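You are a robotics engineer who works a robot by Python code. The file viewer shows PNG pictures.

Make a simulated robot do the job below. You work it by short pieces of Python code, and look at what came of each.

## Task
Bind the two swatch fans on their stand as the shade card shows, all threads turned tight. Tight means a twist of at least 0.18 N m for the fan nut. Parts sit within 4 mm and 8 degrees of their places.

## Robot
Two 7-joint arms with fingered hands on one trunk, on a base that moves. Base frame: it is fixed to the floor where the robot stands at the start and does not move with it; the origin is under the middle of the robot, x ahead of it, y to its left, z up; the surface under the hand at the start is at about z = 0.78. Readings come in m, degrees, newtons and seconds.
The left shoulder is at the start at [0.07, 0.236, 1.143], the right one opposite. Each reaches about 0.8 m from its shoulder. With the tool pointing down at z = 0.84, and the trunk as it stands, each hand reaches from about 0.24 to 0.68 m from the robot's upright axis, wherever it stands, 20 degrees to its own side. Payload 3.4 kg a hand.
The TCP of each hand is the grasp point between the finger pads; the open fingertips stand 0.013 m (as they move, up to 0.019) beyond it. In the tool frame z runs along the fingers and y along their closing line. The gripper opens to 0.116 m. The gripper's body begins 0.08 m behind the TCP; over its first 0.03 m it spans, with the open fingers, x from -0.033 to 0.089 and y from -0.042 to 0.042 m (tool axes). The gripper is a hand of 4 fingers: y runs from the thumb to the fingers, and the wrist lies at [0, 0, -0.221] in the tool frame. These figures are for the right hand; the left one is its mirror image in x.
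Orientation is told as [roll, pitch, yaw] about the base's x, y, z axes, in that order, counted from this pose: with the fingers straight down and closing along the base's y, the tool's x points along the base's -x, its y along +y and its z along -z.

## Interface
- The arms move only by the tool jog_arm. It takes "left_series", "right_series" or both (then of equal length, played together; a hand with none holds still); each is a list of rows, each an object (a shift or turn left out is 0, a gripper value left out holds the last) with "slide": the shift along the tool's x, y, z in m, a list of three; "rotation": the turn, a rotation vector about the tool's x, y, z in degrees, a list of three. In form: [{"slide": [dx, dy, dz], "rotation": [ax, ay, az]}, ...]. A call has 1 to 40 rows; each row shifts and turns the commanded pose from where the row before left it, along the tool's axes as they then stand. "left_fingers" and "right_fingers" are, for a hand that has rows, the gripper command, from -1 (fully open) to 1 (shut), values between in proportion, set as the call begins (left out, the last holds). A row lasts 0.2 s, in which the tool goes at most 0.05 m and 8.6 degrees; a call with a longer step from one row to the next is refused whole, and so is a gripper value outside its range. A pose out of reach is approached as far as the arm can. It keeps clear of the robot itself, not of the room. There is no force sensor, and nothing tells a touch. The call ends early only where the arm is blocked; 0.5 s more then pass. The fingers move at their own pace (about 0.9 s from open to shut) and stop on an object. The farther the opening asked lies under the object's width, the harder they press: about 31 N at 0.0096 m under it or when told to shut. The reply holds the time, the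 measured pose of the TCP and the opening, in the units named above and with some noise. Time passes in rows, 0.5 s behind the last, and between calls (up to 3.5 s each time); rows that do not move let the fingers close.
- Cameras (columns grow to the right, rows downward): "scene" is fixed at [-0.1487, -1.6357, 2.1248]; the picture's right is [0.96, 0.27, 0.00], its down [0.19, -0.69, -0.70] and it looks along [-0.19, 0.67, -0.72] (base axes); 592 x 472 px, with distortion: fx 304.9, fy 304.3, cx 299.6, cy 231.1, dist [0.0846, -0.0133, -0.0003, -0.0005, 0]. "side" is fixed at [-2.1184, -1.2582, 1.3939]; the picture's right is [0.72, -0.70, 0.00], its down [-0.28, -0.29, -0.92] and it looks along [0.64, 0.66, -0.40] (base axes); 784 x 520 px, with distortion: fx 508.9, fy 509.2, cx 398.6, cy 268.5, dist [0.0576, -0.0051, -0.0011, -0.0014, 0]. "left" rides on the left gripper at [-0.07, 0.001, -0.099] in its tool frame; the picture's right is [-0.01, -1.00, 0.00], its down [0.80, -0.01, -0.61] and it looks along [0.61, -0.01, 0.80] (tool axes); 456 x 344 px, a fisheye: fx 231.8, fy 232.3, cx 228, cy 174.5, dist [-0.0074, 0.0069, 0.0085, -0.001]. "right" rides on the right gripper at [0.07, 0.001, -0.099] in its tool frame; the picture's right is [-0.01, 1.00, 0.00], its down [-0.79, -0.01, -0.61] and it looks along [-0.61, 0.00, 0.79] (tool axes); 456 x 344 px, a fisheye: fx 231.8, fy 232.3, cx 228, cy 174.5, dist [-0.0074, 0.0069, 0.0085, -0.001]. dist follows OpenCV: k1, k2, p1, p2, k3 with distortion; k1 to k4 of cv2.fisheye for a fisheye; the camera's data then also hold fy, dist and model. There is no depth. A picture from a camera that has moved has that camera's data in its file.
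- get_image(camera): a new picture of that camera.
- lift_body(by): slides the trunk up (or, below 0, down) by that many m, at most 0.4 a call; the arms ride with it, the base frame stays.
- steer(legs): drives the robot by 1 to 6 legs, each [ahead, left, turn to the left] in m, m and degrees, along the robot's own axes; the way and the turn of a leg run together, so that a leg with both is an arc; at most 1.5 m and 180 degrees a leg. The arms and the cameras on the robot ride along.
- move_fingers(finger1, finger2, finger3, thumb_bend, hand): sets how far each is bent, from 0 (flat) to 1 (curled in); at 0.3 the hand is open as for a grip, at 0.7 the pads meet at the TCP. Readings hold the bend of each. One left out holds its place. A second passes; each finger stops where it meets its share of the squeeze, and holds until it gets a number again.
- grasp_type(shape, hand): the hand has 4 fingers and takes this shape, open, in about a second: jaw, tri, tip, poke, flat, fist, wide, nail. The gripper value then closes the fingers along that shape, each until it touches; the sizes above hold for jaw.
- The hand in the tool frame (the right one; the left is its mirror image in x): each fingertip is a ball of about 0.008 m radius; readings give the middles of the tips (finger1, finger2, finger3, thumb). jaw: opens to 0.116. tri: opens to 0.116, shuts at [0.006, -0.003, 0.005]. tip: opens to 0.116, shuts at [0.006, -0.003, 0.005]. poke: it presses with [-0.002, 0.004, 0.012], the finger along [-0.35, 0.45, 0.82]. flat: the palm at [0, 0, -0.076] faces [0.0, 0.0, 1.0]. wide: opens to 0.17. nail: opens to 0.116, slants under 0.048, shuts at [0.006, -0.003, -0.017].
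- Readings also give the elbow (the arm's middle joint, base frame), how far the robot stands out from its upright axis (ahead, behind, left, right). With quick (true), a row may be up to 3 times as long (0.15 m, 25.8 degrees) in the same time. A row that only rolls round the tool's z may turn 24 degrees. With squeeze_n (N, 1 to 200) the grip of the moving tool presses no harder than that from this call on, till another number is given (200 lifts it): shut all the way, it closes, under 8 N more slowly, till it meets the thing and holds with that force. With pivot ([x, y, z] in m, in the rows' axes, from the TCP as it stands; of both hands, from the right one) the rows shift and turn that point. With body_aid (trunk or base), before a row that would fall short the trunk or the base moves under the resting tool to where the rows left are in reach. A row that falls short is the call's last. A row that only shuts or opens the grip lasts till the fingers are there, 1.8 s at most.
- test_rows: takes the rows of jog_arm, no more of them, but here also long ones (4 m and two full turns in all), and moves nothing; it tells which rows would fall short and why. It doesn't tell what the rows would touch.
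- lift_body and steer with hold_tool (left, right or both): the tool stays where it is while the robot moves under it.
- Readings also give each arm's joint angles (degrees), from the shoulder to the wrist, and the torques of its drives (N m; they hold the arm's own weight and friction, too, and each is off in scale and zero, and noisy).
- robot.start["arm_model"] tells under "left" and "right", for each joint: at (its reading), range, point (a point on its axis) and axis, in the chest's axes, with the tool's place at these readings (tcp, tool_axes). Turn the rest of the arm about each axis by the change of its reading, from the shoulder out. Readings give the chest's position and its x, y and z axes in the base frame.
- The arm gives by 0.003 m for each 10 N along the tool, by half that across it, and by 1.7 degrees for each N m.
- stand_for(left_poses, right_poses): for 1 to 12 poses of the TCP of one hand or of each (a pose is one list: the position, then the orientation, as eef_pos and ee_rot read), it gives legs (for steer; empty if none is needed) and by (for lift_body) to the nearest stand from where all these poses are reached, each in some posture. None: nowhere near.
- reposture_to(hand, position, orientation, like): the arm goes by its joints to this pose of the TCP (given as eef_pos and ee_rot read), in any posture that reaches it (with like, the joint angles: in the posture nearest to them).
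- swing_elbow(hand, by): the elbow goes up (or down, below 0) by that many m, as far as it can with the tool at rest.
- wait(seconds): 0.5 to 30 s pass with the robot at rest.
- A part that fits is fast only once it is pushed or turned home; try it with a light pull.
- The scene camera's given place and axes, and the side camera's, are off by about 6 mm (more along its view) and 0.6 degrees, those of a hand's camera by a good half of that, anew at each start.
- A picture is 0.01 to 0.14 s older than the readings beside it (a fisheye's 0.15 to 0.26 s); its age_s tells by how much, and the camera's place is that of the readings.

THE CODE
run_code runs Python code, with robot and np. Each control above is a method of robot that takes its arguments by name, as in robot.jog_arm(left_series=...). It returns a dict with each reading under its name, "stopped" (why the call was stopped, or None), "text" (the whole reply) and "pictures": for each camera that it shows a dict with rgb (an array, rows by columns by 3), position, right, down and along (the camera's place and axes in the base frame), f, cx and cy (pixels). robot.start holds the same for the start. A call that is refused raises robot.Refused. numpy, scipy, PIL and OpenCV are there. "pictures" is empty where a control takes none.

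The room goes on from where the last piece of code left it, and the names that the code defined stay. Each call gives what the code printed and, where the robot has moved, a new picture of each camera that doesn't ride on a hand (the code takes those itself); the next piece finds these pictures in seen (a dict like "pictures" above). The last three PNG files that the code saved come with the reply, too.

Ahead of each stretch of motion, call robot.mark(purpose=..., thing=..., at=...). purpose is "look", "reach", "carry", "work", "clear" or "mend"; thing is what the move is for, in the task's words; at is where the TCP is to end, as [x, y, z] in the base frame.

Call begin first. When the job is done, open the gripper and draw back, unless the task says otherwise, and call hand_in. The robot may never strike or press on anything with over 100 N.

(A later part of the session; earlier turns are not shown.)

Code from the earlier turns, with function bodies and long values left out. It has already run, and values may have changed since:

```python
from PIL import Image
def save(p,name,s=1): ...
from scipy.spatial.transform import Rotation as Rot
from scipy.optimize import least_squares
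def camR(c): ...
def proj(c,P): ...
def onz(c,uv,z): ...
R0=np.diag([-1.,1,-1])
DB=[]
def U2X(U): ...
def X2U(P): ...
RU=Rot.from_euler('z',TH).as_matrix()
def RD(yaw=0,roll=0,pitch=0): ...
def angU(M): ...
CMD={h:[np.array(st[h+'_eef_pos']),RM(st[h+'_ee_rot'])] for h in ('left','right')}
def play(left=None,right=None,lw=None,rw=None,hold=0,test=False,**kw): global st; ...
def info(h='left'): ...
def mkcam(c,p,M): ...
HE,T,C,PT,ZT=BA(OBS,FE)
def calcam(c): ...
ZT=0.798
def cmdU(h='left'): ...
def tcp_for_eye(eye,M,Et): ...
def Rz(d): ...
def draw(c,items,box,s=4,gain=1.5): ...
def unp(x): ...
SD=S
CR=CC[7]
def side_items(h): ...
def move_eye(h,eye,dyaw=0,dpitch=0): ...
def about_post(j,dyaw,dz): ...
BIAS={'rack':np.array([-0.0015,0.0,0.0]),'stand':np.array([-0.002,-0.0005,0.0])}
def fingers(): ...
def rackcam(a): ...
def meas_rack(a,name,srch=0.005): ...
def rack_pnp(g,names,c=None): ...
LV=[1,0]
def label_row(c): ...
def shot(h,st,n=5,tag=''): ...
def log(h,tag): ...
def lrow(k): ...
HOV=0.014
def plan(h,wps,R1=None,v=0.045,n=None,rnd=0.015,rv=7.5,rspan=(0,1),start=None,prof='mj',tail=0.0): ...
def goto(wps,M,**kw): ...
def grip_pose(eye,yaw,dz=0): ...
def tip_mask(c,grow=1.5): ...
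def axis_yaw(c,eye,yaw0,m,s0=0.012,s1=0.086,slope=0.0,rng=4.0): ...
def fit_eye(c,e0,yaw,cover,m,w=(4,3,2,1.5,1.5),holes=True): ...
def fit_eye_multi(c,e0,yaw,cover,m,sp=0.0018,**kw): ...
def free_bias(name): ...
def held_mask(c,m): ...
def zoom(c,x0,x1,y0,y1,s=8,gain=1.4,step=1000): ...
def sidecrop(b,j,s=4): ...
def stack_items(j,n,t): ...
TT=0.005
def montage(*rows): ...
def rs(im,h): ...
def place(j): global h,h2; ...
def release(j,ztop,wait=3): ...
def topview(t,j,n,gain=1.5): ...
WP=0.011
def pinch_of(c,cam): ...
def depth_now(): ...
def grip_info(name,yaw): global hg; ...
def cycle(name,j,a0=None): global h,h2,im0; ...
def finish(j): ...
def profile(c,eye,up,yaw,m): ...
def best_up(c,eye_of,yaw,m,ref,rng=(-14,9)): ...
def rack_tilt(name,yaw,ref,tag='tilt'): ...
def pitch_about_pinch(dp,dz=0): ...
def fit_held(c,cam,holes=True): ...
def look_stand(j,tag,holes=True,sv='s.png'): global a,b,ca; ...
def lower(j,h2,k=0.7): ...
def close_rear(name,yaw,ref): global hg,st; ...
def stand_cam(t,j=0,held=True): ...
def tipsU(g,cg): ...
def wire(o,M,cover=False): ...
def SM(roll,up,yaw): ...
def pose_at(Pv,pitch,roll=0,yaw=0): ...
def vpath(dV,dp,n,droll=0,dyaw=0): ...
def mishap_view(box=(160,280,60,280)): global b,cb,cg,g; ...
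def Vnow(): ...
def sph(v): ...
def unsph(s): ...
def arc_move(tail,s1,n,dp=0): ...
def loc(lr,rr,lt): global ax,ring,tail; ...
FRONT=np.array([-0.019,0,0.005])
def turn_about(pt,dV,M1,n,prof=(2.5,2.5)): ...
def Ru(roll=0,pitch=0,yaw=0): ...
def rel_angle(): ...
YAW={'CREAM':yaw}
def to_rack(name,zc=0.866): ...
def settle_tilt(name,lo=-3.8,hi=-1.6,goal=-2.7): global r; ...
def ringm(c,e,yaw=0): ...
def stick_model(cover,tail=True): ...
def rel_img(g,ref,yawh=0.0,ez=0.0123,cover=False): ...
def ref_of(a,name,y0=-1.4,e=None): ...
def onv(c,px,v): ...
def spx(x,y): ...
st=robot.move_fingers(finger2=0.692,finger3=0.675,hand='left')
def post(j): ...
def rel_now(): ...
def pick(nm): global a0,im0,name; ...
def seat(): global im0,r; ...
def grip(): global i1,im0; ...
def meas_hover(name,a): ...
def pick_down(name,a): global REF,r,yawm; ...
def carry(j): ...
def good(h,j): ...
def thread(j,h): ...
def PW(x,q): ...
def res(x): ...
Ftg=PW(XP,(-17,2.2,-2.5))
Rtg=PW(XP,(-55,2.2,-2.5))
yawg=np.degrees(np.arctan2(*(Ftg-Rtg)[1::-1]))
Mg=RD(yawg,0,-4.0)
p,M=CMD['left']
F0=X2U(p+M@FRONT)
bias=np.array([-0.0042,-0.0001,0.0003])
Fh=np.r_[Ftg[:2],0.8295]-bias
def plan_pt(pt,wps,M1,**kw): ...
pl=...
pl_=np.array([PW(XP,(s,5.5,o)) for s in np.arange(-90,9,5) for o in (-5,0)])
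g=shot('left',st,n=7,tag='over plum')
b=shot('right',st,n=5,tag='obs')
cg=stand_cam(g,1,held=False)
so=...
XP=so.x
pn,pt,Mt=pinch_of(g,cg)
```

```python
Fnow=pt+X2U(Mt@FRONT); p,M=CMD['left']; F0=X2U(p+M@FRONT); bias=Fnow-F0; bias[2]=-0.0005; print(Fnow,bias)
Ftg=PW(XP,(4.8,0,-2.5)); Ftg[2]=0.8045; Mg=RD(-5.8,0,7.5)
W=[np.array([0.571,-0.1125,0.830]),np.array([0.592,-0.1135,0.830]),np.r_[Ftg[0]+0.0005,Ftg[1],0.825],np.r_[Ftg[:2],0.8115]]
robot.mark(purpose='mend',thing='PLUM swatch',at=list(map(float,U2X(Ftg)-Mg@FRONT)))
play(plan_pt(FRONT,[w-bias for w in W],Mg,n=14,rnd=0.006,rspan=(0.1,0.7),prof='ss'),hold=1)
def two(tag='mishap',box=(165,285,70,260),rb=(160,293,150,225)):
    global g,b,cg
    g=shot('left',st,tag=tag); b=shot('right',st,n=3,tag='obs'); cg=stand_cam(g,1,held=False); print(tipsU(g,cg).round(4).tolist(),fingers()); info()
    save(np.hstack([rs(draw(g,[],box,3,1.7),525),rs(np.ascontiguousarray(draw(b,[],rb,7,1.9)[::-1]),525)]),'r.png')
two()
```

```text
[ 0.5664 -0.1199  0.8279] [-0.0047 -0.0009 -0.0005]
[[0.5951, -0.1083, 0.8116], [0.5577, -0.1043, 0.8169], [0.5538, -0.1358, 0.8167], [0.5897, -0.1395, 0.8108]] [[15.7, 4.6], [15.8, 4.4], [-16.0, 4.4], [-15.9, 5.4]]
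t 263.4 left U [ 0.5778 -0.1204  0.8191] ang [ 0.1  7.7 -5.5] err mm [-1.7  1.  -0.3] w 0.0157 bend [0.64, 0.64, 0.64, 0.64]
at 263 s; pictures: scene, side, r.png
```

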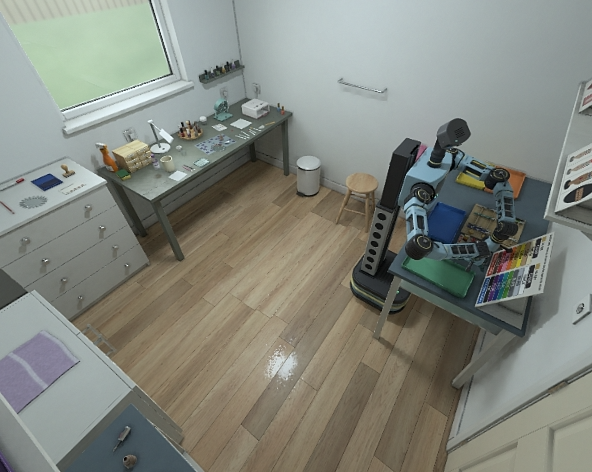

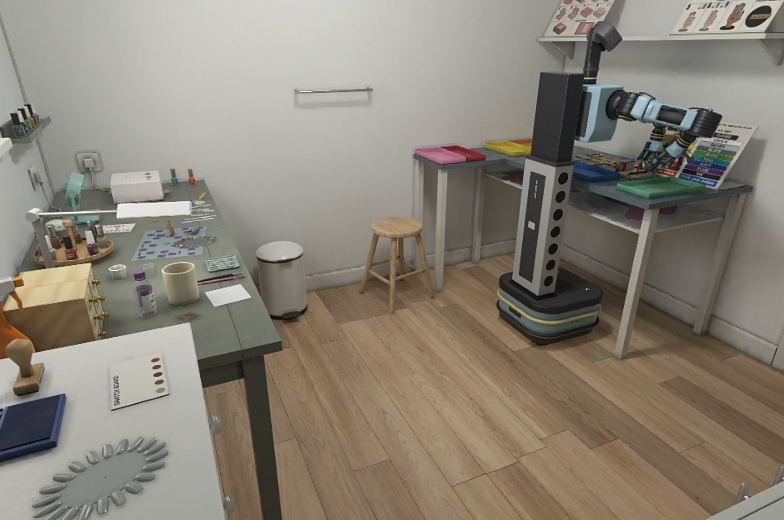

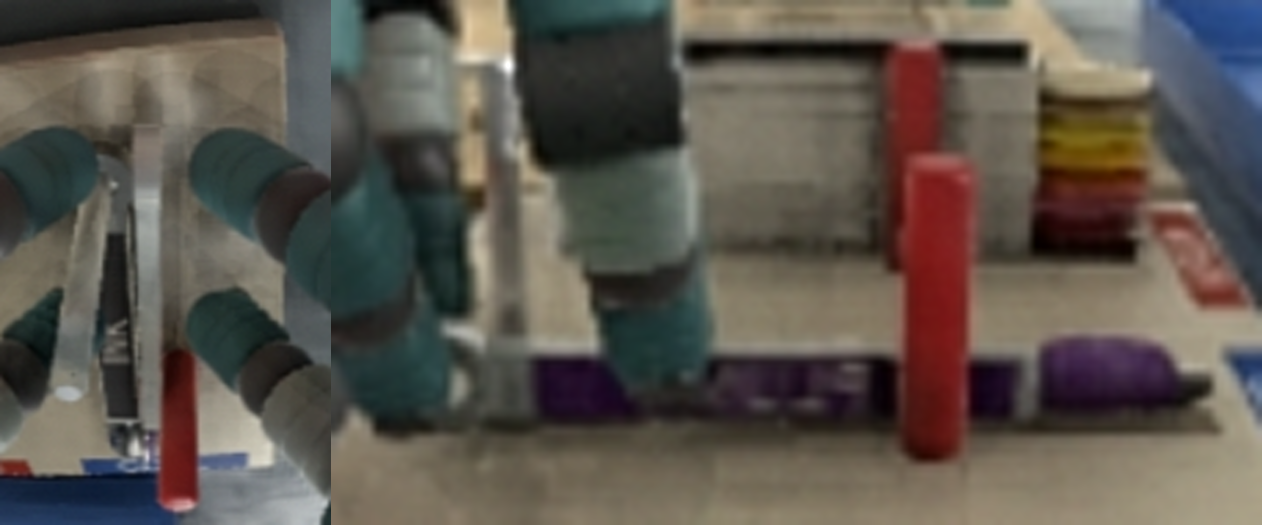

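```python
goto([cmdU()+[-0.0013,-0.0005,-0.0075]],None,n=4,prof='ss')
st=robot.move_fingers(finger1=0.705,thumb_bend=0.705,hand='left'); two()
```

```text
[[0.5935, -0.1158, 0.8037], [0.5566, -0.1049, 0.809], [0.5527, -0.1365, 0.8087], [0.5904, -0.1347, 0.803]] [[8.9, 4.4], [15.8, 4.4], [-16.0, 4.4], [-10.2, 5.1]]
t 266.0 left U [ 0.5766 -0.1209  0.811 ] ang [ 0.   7.7 -5.6] err mm [-1.6  1.  -0.9] w 0.004 bend [0.69, 0.64, 0.64, 0.7]
at 266 s; pictures: scene, side, r.png
```

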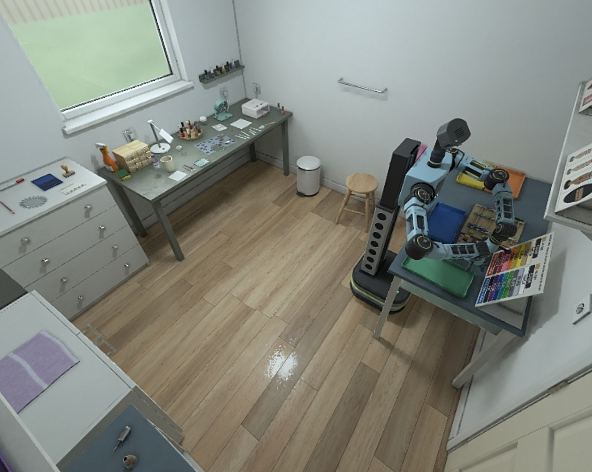

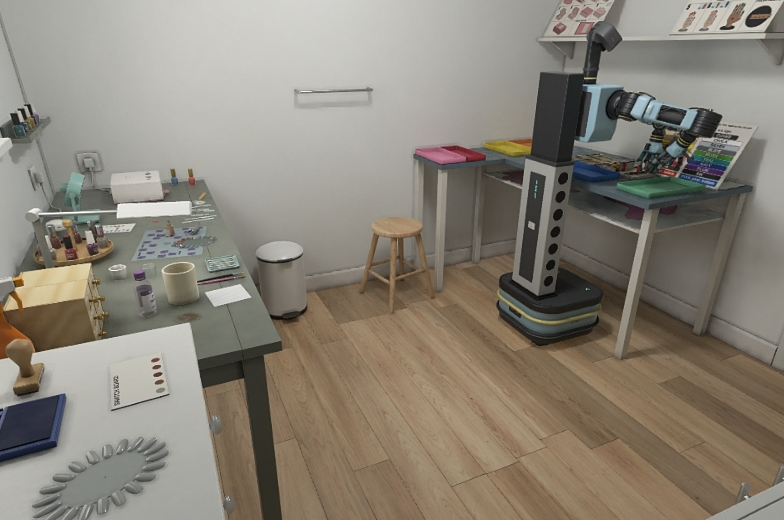

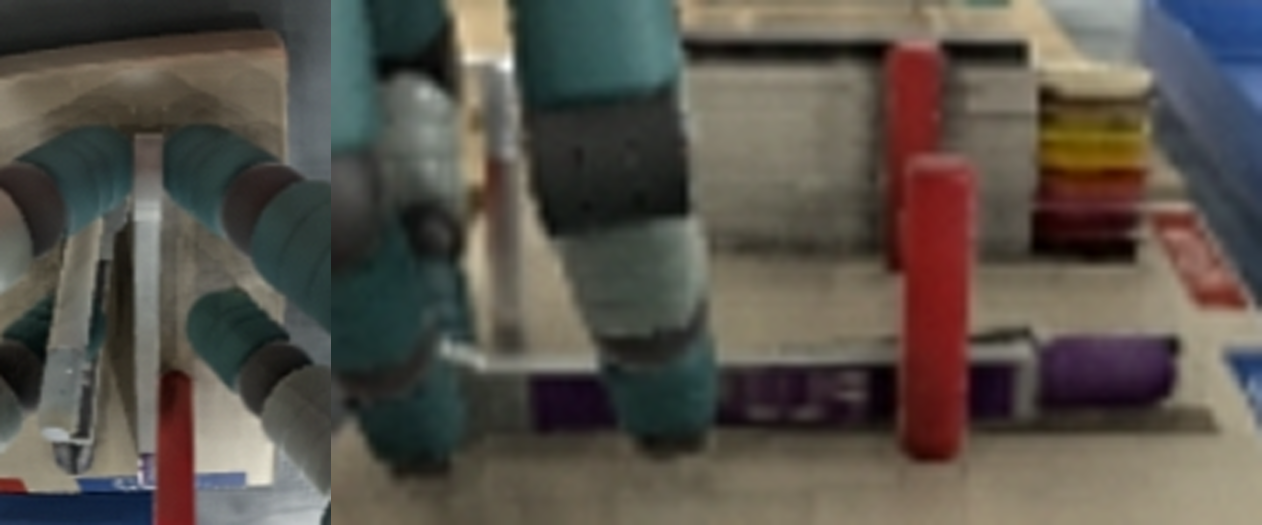

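```python
play(turn_about(np.array([0.019,0,0.005]),[0.0005,0,0.0005],RD(-5.8,0,-7.0),6),hold=1); two(box=(150,285,70,280))
i1=np.array(Image.open('r.png'))[...,:3]; print(i1.shape)
```

```text
[[0.5936, -0.1151, 0.8147], [0.5575, -0.1049, 0.81], [0.5538, -0.1365, 0.8098], [0.5914, -0.1325, 0.8144]] [[9.3, 4.1], [15.8, 4.4], [-16.0, 4.4], [-8.2, 4.3]]
t 267.9 left U [ 0.5759 -0.121   0.816 ] ang [-0.1 -6.9 -5.8] err mm [-1.6  0.8 -1.2] w 0.0021 bend [0.7, 0.64, 0.64, 0.7]
(525, 1268, 3)
at 268 s; pictures: scene, side, r.png
```

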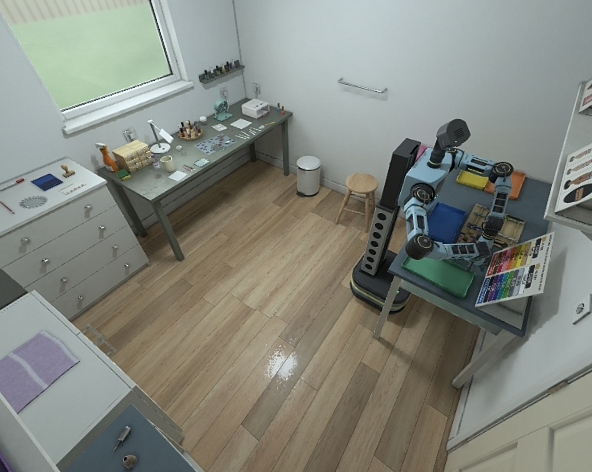

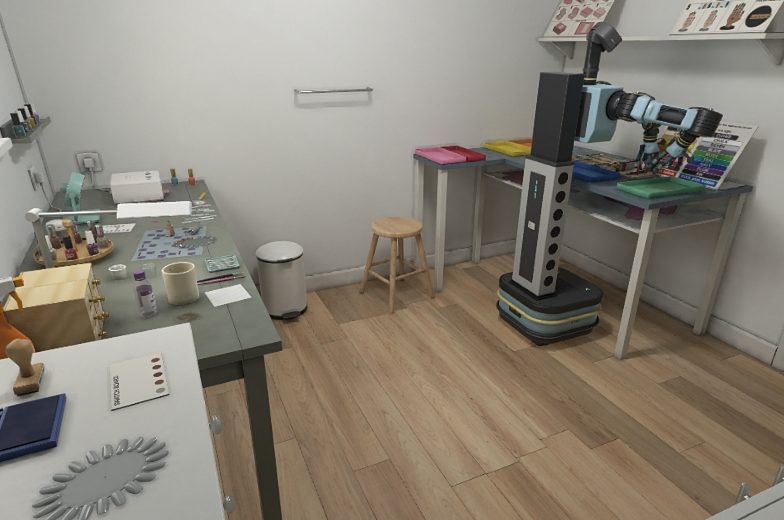

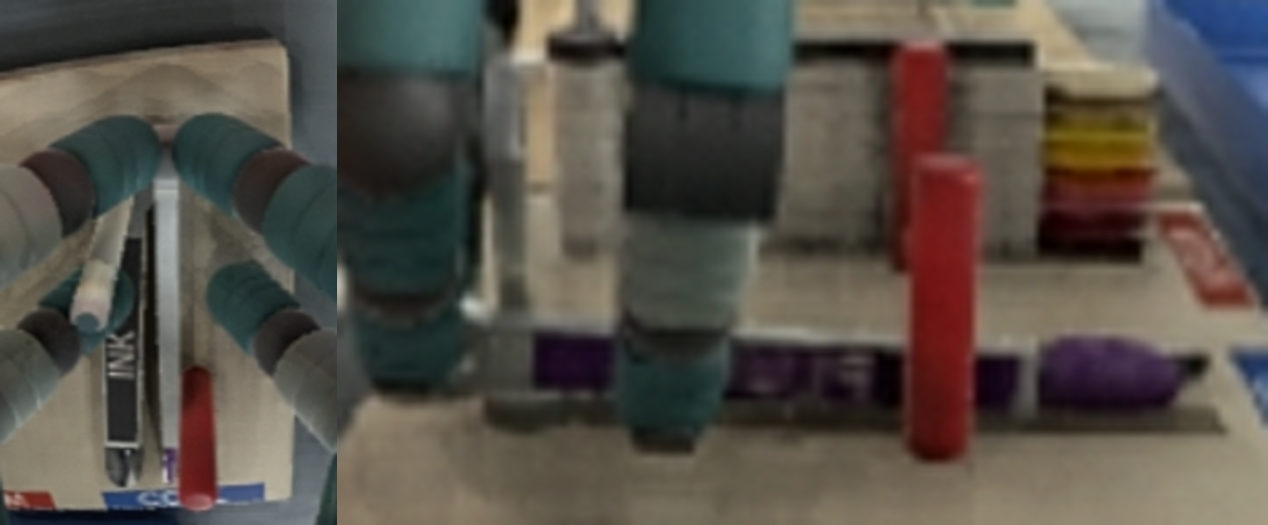

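```python
play(turn_about(FRONT,[0,0,0],RD(-5.8,0,-10.2),3),hold=0)
st=robot.move_fingers(finger2=0.70,finger3=0.70,hand='left'); two(box=(150,285,70,280))
```

```text
[[0.5921, -0.1145, 0.8153], [0.556, -0.1067, 0.8072], [0.5543, -0.1274, 0.8074], [0.5898, -0.1318, 0.8149]] [[9.3, 4.1], [13.1, 5.5], [-7.7, 5.2], [-8.2, 4.3]]
t 270.0 left U [ 0.5768 -0.1222  0.8164] ang [  0.1 -10.   -5.8] err mm [-0.6 -0.4  0.3] w 0.0021 bend [0.7, 0.66, 0.7, 0.7]
at 270 s; pictures: scene, side, r.png
```

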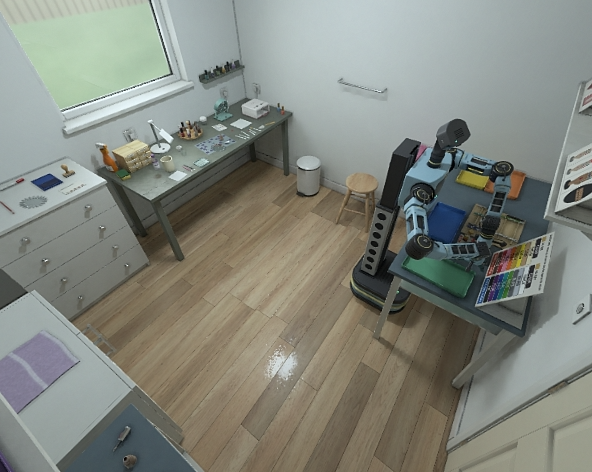

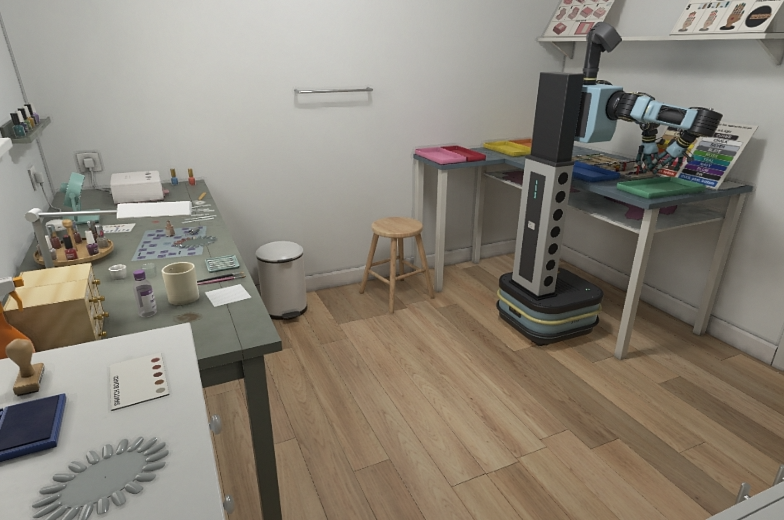

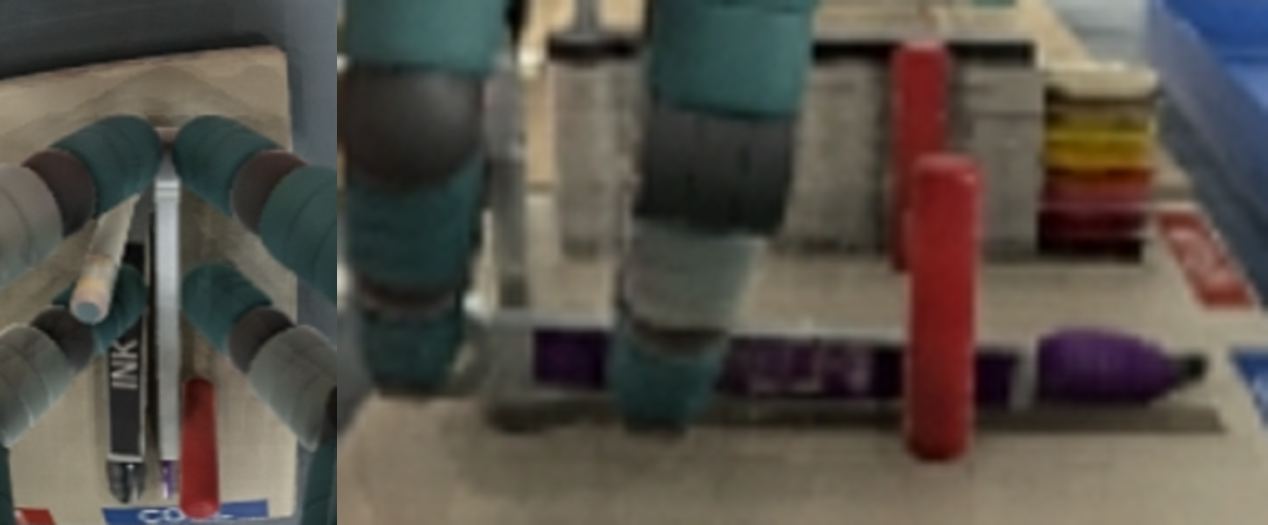

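```python
goto([cmdU()+[0,0,0.0022]],None,n=2,prof='ss')
st=robot.move_fingers(finger2=0.70,finger3=0.70,hand='left'); two(box=(170,265,90,280))
```

```text
[[0.5934, -0.1153, 0.8147], [0.5561, -0.1096, 0.8086], [0.5547, -0.1277, 0.808], [0.5912, -0.1307, 0.815]] [[8.8, 5.6], [10.4, 4.7], [-7.7, 5.2], [-6.7, 5.1]]
t 272.1 left U [ 0.5761 -0.121   0.8171] ang [  0.  -10.1  -5.8] err mm [-1.2  0.8 -1.2] w 0.0014 bend [0.69, 0.69, 0.7, 0.7]
at 272 s; pictures: scene, side, r.png
```

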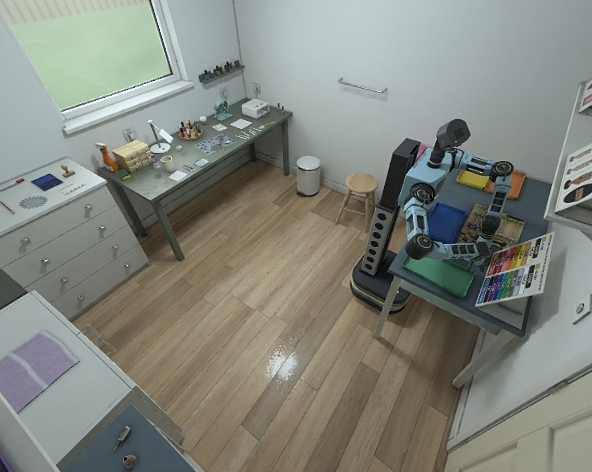

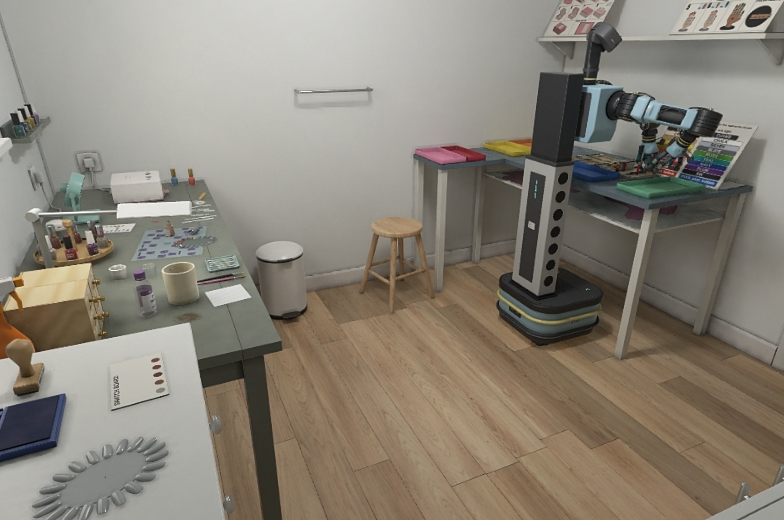

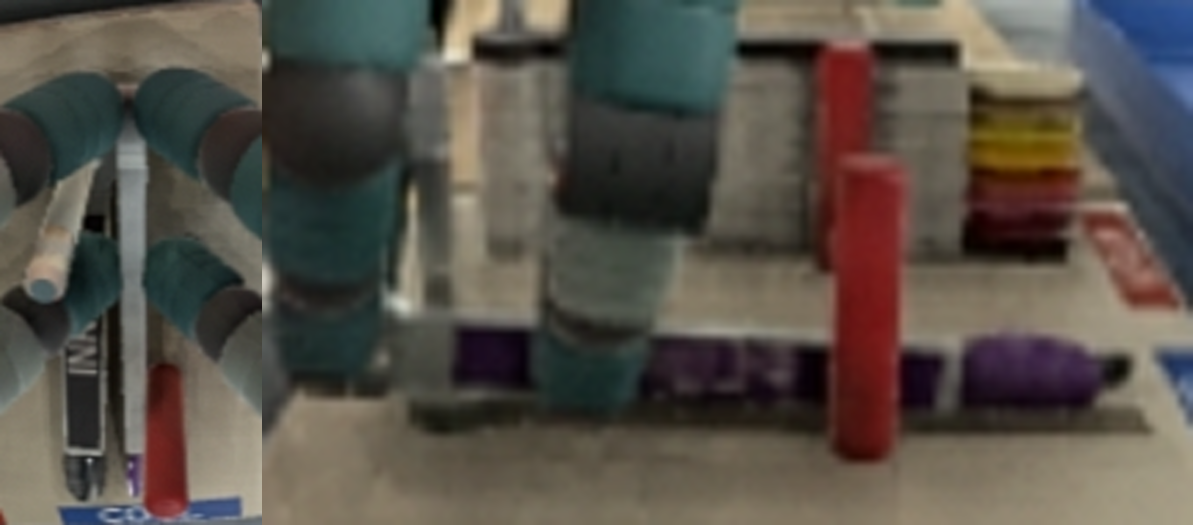

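```python
REARP=np.array([0.019,0,0.005]); p,M=CMD['left']; P0=X2U(p+M@REARP)
M1=RU@Rz(-1.4)@Rot.from_euler('yx',[-6.3,-35],degrees=True).as_matrix()@R0
P1=np.array([0.676,0.176,0.8025])-BIAS['rack']
robot.mark(purpose='mend',thing='PLUM swatch',at=list(map(float,U2X(P1)-M1@REARP)))
pl=plan_pt(REARP,[P0+[0.002,0.0003,0.008],np.array([P0[0]+0.002,P0[1],0.885]),np.array([0.60,0.0,0.885]),np.array([P1[0],P1[1],0.85]),P1+[0,0,0.012]],M1,v=0.03,rnd=0.02,rspan=(0.25,0.88),prof='mj')
print(len(pl)); t_=play(pl,test=True)['text']; print(t_[:200])
if t_.startswith('every'):
    play(pl,hold=1); info(); print(fingers()); g=shot('left',st,tag='mishap'); print(tipsU(g,calcam(g)).round(4))
    save(zoom(g,90,370,60,290,2.5,gain=1.6),'r.png')
```

```text
27
every row is in reach
left fingertips at the last pose, as now bent (base frame): [[0.735, -0.064, 0.812], [0.699, -0.052, 0.808], [0.694, -0.066, 0.818], [0.73, -0.077, 0.821]]
t 278.4 left U [0.6947 0.1807 0.8198] ang [-35.1  -5.1   2.2] err mm [-1.7  1.6 -0.5] w 0.0021 bend [0.7, 0.7, 0.69, 0.7]
[[7.6, 4.5], [7.1, 4.7], [-9.1, 5.1], [-9.1, 4.9]]
[[0.7154 0.1847 0.8129]
 [0.6768 0.1827 0.8096]
 [0.6763 0.1692 0.8185]
 [0.7136 0.1707 0.822 ]]
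at 278 s; pictures: scene, side, r.png
```

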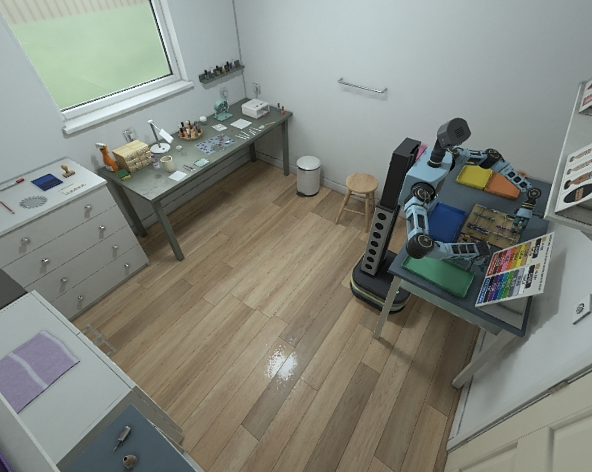

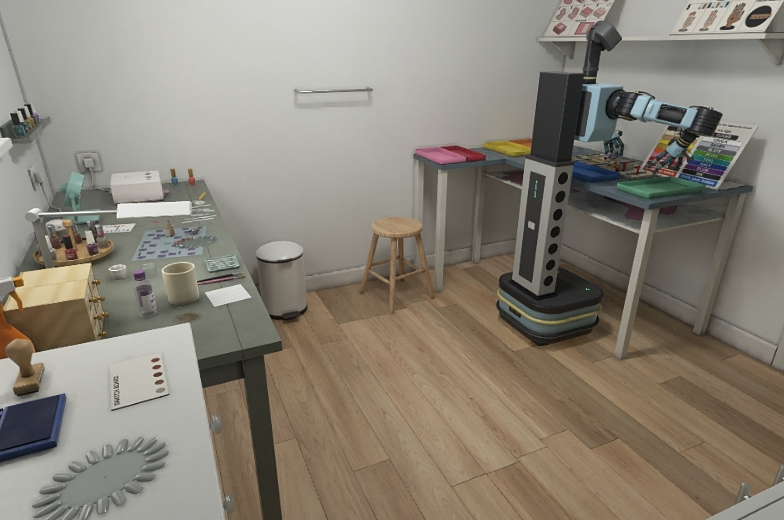

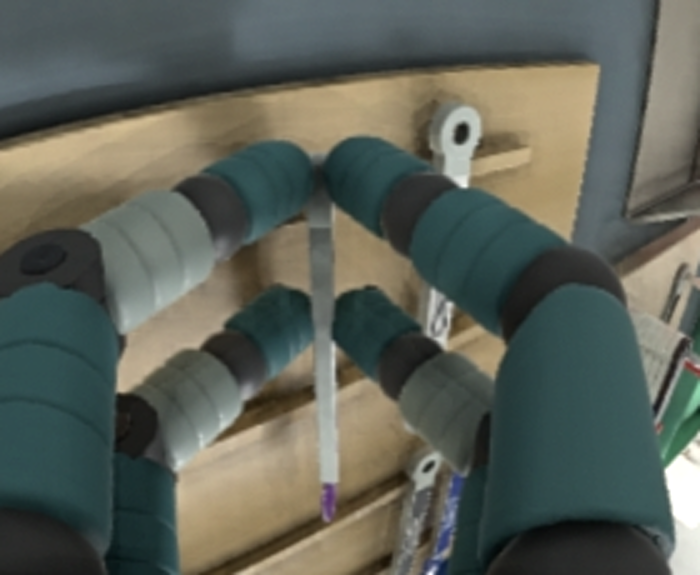

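```python
c=calcam(g); k=mkcam(g,HE['left'][0],HE['left'][1]); Mt=camR(c)@HE['left'][1].T; pt=c['position']-Mt@HE['left'][0]
def rs_(x):
    an=np.radians(x[2]); d=np.array([np.cos(an),0,-np.sin(an)]); n=np.array([d[2],0,-d[0]]); o=np.array([x[0],0,x[1]])
    return [proj(k,o+0.09*d+0.0055*n)[1]-253.2,proj(k,o+0.113*d)[1]-268.3,proj(k,o+0.0058*d+0.0055*n)[1]-(60+226/2.5),(np.hypot(x[0]+0.019,x[1]-0.005)-0.0100)/0.0007]
x=least_squares(rs_,[-0.014,0.013,6],x_scale=[.001,.001,1]).x; print(x,np.round(rs_(x),1))
an=np.radians(x[2]); d=np.array([np.cos(an),0,-np.sin(an)]); n=np.array([d[2],0,-d[0]]); o=np.array([x[0],0,x[1]])
low=[X2U(pt+Mt@(o+s*d-0.0055*n+[0,0.0025,0])) for s in (0,0.014,0.08)]; print(np.round(low,4))
dz=min(low[1][2],low[2][2])-0.7935; dzmax=tipsU(g,c)[1][2]-0.7962; print(dz,dzmax); dz=min(dz,dzmax)
du=0.709-low[0][0]
goto([cmdU()+[du,0,-dz]],None,n=5,prof='ss')
st=robot.move_fingers(finger3=0.59,thumb_bend=0.59,hand='left'); print(fingers()); info()
g=shot('left',st,tag='mishap'); save(zoom(g,90,370,60,290,2.5,gain=1.6),'r.png')
```

```text
[-0.0118  0.0121  6.2518] [ 1.7 -1.4 -0.3  0.1]
[[0.7078 0.1728 0.8044]
 [0.6938 0.1731 0.8044]
 [0.6278 0.1746 0.8044]]
0.010901104013097629 0.013358784170691584
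[[7.9, 5.2], [7.1, 4.7], [-20.1, 5.2], [-24.4, 5.2]]
t 280.9 left U [0.6979 0.1797 0.8076] ang [-35.1  -5.1   2.2] err mm [ 0.2  0.6 -1.8] w 0.017 bend [0.7, 0.7, 0.62, 0.59]
at 281 s; pictures: scene, side, r.png
```

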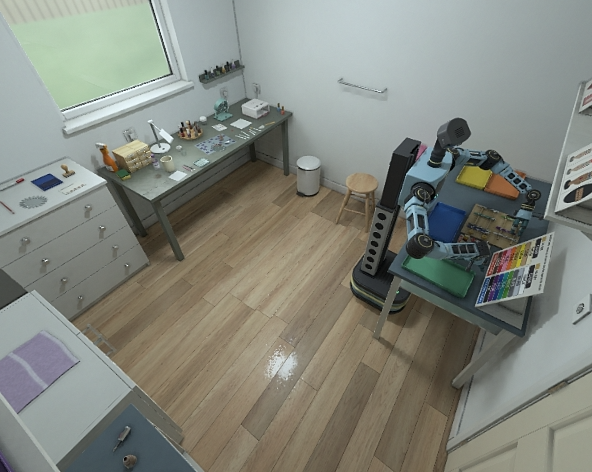

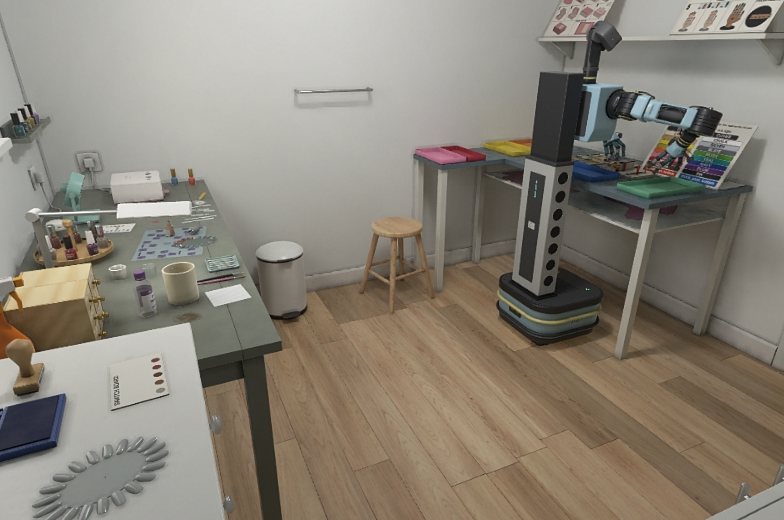

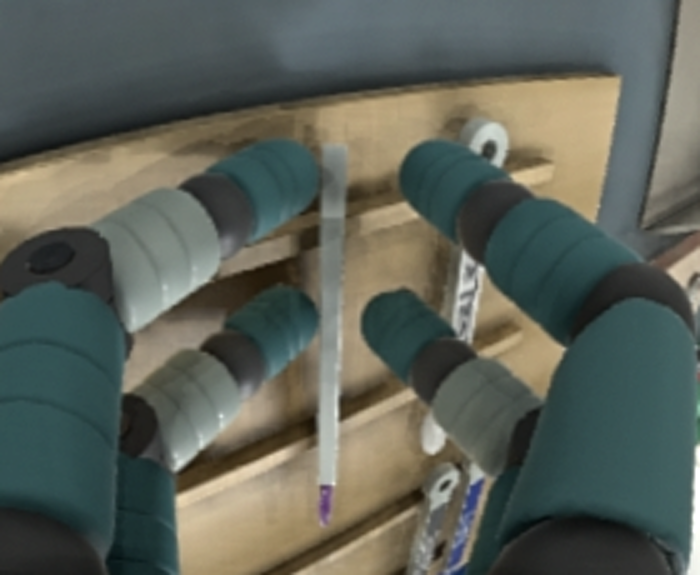

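```python
c0=cmdU(); robot.mark(purpose='mend',thing='PLUM swatch',at=list(map(float,U2X(c0+[0,0.019,0.006]))))
goto([c0+[0,0.006,0.0012],c0+[0,0.019,0.005]],None,n=7,rnd=0.003,prof='ss',hold=1)
g=shot('left',st,tag='mishap'); save(zoom(g,120,330,70,280,3,gain=1.6,step=10),'r.png')
```

```text
at 283 s; pictures: scene, side, r.png
```

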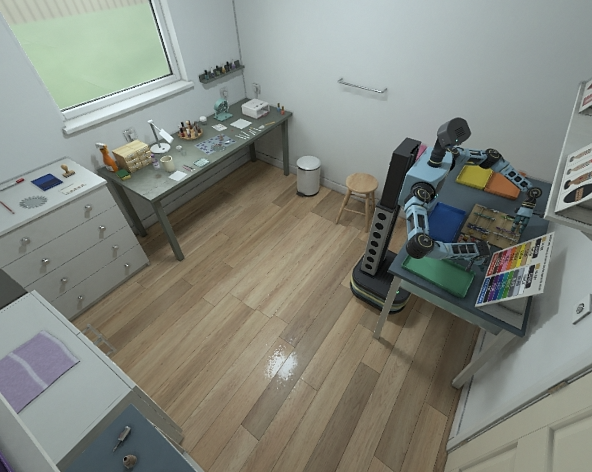

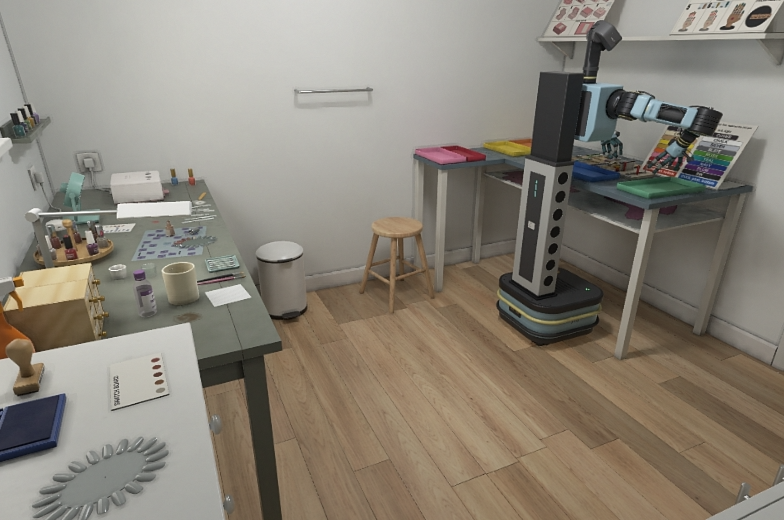

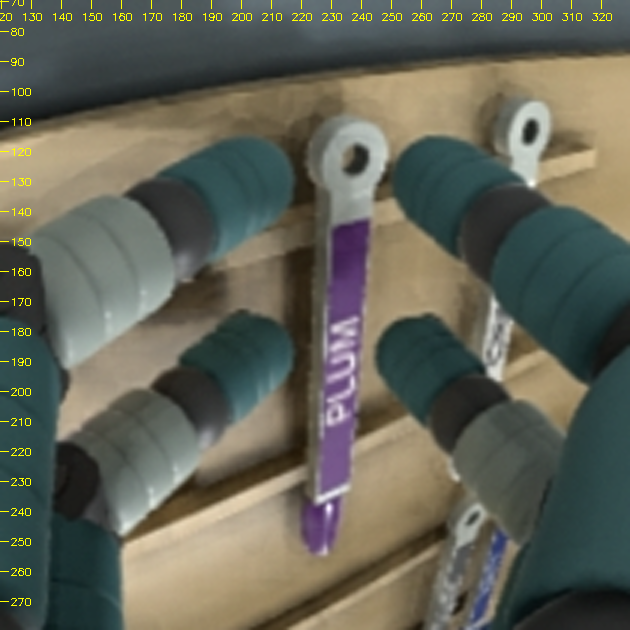

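```python
c=calcam(g); e=X2U(onz(c,np.array([238.2,122.0]),ZT)); t=X2U(onz(c,np.array([230.3,235.3]),ZT)); yaw=np.degrees(np.arctan2(*(e-t)[1::-1])); print(e,t,yaw,np.linalg.norm(e-t))
PT['PLUM']=e.copy(); YAW['PLUM']=yaw; PITCH=-10.5
p,M=grip_pose(e,yaw); p=p-BIAS['rack']; c0=cmdU()
robot.mark(purpose='mend',thing='PLUM swatch',at=list(map(float,U2X(p))))
goto([c0+[0,0,0.022],p+[0,0.002,HOV+0.012],p+[0,0,HOV]],M,n=13,rspan=(0.15,0.85),rnd=0.008,lw=WP,hold=1); a0=shot('left',st,tag='hover PLUM')
save(meas_hover('PLUM',a0),'s.png'); print(fingers())
```

```text
[0.7101 0.1736 0.798 ] [0.6183 0.1798 0.798 ] -3.8666997163475805 0.09194807028134583
PLUM eye off mm [0.5 0.9] yaw -4.1 fit 0.12 sc 37
[[13.0, 3.9], [13.0, 4.9], [-14.4, 4.6], [-13.9, 4.8]]
at 286 s; pictures: scene, side, s.png
```

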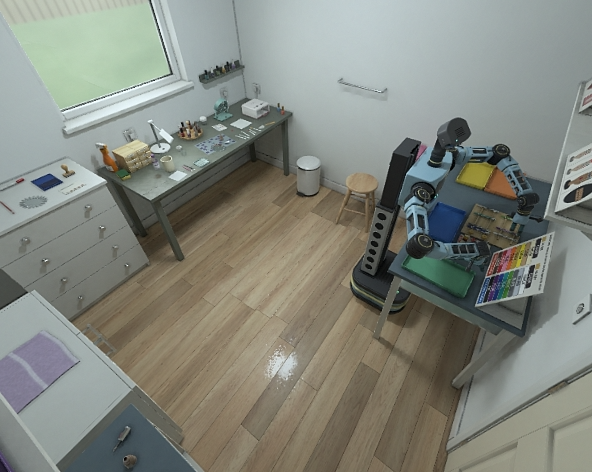

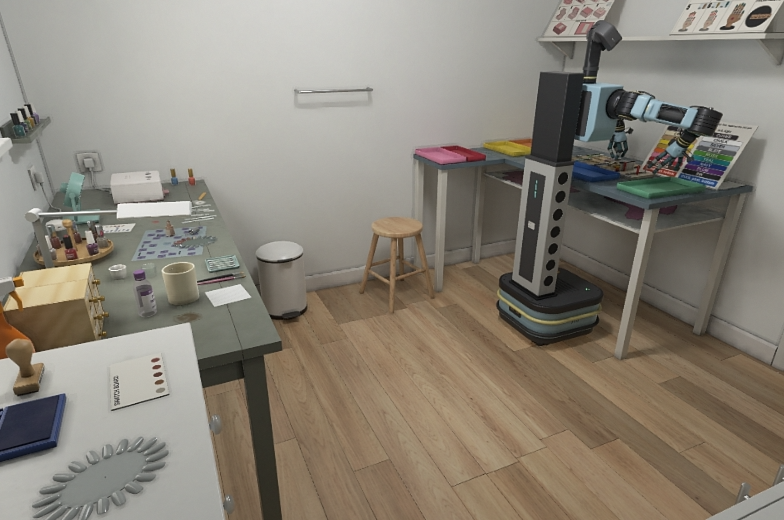

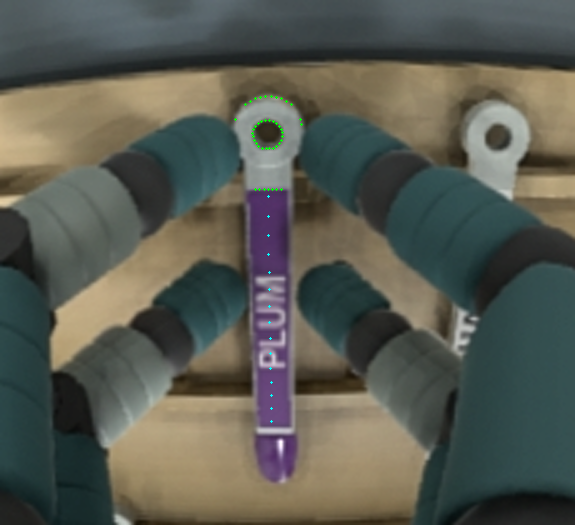

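```python
gs=[x for x in DB if x['hand']=='left' and x['tag']=='mishap' and X2U(x['tcp'])[1]<-0.1][-1]; cs=stand_cam(gs,1,held=False)
tl=X2U(onz(cs,np.array([170+85/2.763,90+455/2.763]),0.7971)); e=post(1); print('INK yaw',np.degrees(np.arctan2(e[1]-tl[1],e[0]-tl[0])),np.linalg.norm((e-tl)[:2]))
name='PLUM'; robot.mark(purpose='reach',thing='PLUM swatch',at=list(map(float,U2X(cmdU()-[0,0,HOV]))))
im0=pick_down(name,a0); seat()
```

```text
INK yaw -8.517876376053968 0.09147708839447535
PLUM eye off mm [0.5 0.9] yaw -4.1 fit 0.12 sc 37 corr [ -0.7   0.7 -14. ]
tilt -3.4 (ncc 0.97) d 36.9 depth 1.8 yaw -4.3 (hand -4.0, pitch -10.5) fit 0.31 sc 25 zerr 2.3 [-17.2  -0.   12. ] [[13.0, 3.9], [13.0, 4.9], [-14.4, 4.6], [-13.9, 4.8]]
   rel 14.1 (0.97)
tilt -4.8 (ncc 0.96) d 36.9 depth 2.3 yaw -4.3 (hand -4.0, pitch -9.8) fit 0.22 sc 25 zerr 2.4 [-17.3  -0.   11.6] [[13.0, 3.9], [13.2, 4.2], [-14.4, 4.6], [-13.9, 4.8]]
   rel 15.0 (0.97)
tilt -5.2 (ncc 0.96) d 36.8 depth 1.9 yaw -4.4 (hand -4.0, pitch -9.6) fit 0.39 sc 23 zerr 3.9 [-17.1  -0.2  13.2] [[13.0, 3.9], [12.3, 6.0], [-13.0, 5.7], [-13.9, 4.8]]
   rel 14.2 (0.97)
at 289 s; pictures: scene, side, s.png
```

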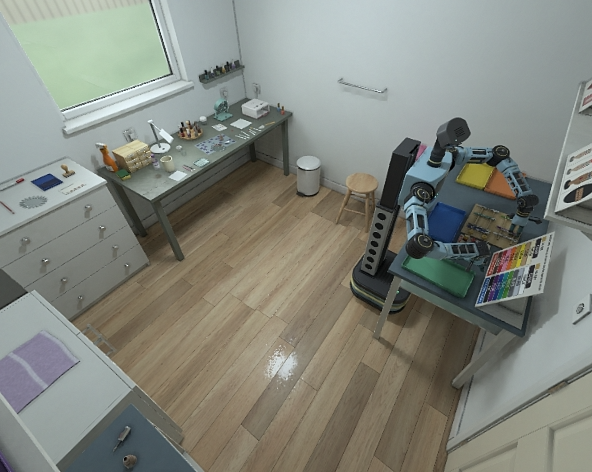

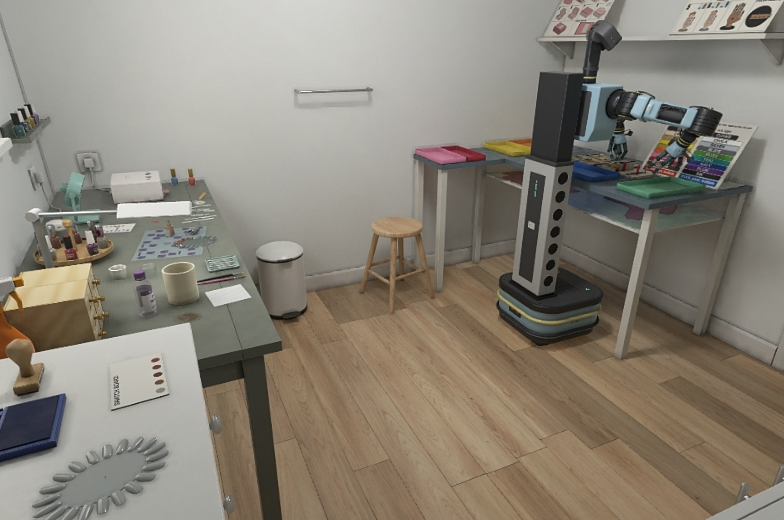

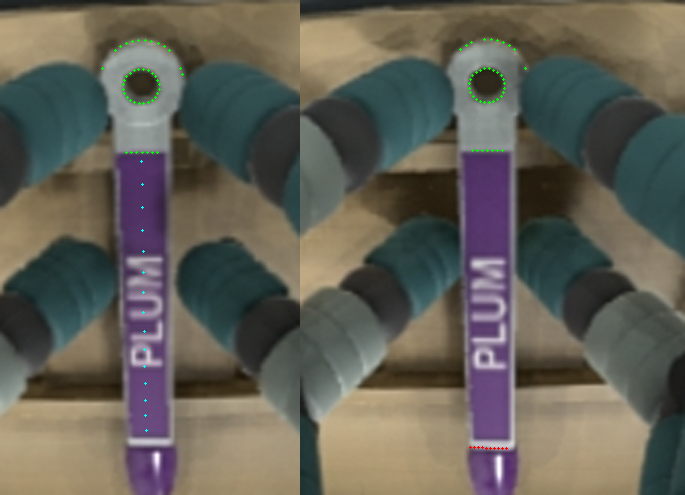

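```python
YT=-8.7
NB=[np.array([-0.0032,0.0001,0.0004]),np.array([-0.0042,-0.0002,0.0003])]
def carry(j):
    dy=SD['yaw']+YT-hg['yaw']; dp=-hg['hp']-hg['rel']+0.3      # leaves the stick level
    M=Rz(dy)@RU@Rot.from_euler('y',dp,degrees=True).as_matrix()@RU.T@CMD['left'][1]; Mtrue=RD(hg['hyaw']+dy,0.1,hg['hp']+dp)
    Et=hg['Et'].copy(); Et[2]=0.0123; hg['Et']=Et
    tgt=tcp_for_eye(post(j)+[0,0,0.017],Mtrue,Et)-NB[j]; c0=cmdU()
    robot.mark(purpose='carry',thing=hg['name'].rstrip('12')+' swatch',at=list(map(float,U2X(tgt-[0,0,0.075-TT*(LV[j]+1)]))))
    zc=tgt[2]+0.016; d=tgt-c0; d[2]=0; d/=np.linalg.norm(d)
    goto([c0+[0,0,0.03],np.r_[(c0+d*0.04)[:2],zc],np.r_[tgt[:2],zc],tgt],M,rnd=0.02,rspan=(0.08,0.8),prof='tail',hold=0)
def approach(j,h):
    assert good(h,j)
    bm=h['tcp']-cmdU(); bb=NB[j]+(bm-NB[j])*[0.6,0.35,0.6]
    pc=tcp_for_eye(post(j)+[0,0,0.0066],h['Mt'],h['Et'])-bb; c0=cmdU()
    goto([np.r_[pc[:2],c0[2]-0.002],pc],None,n=5,rnd=0.002,prof='tail')
    return look_stand(j,'close over post')
def enter(j,h,z=0.0025,k=0.7,n=3):
    off=(post(j)-h['eye'])[:2]; off=off*k*(np.abs(off)>0.0003); dz=h['eye'][2]-post(j)[2]-z; c0=cmdU()
    goto([c0+np.r_[off,-0.15*dz],c0+np.r_[off,-dz]],None,n=n,rnd=0.001,prof='ss')
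    return look_stand(j,'entering',holes=False)
hg['rel']=14.2
carry(1); h=look_stand(1,'over post'); h=approach(1,h)
```

```text
cam 0.19 n 68 | depth 2.3 up 0.2 (0.93) yaw -7.0 med 0.33 sc 24 | eye-post [ 1.6 -1.3 16.1] true-cmd [-3.5 -1.  -0.6] [[13.0, 3.9], [11.4, 6.8], [-13.0, 5.7], [-13.9, 4.8]]
 cam 0.21 n 70 | depth 2.3 up 0.6 (0.93) yaw -7.6 med 0.29 sc 24 | eye-post [-0.7  0.8  7.2] true-cmd [-4.6  0.3  0.2] [[13.0, 3.9], [11.4, 6.8], [-13.0, 5.7], [-13.9, 4.8]]
at 294 s; pictures: scene, side, s.png
```

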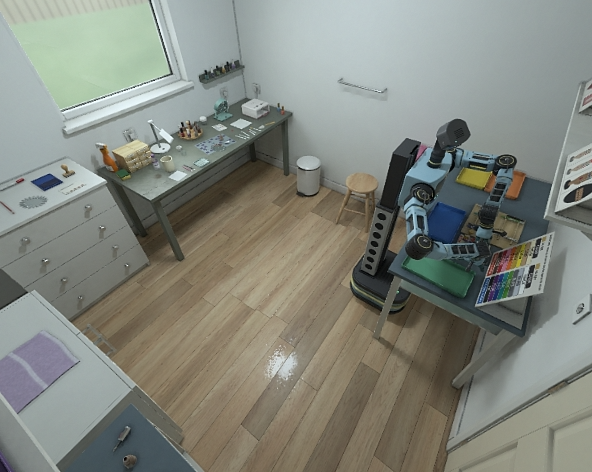

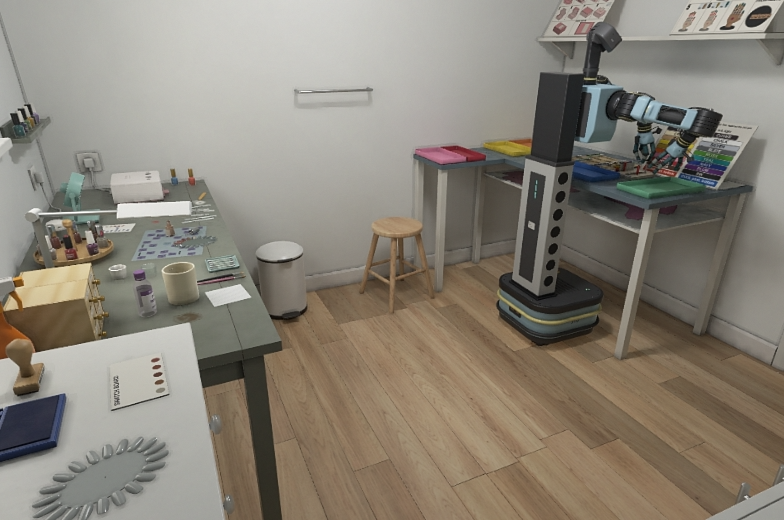

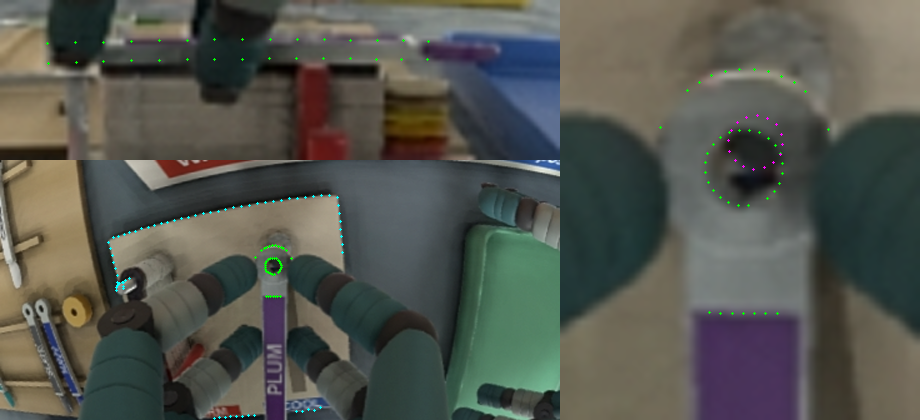

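```python
def enter(j,h,z=0.0025,k=0.9,n=3):
    bm=h['tcp']-cmdU(); off=((post(j)-h['eye'])-0.5*(NB[j]-bm))[:2]*k; dz=h['eye'][2]-post(j)[2]-z; c0=cmdU(); print('   off',(off*1e3).round(1))
    goto([c0+np.r_[off,-0.15*dz],c0+np.r_[off,-dz]],None,n=n,rnd=0.001,prof='ss')
    return look_stand(j,'entering',holes=False)
h1=enter(1,h)
```

```text
off [ 0.5 -0.5]
 cam 0.20 n 69 | depth 2.1 up 0.8 (0.92) yaw -7.4 med 0.26 sc 13 | eye-post [0.2 0.9 2.9] true-cmd [-4.   0.8  0.7] [[13.0, 3.9], [11.4, 6.8], [-13.0, 5.7], [-13.9, 4.8]]
at 295 s; pictures: scene, side, s.png
```

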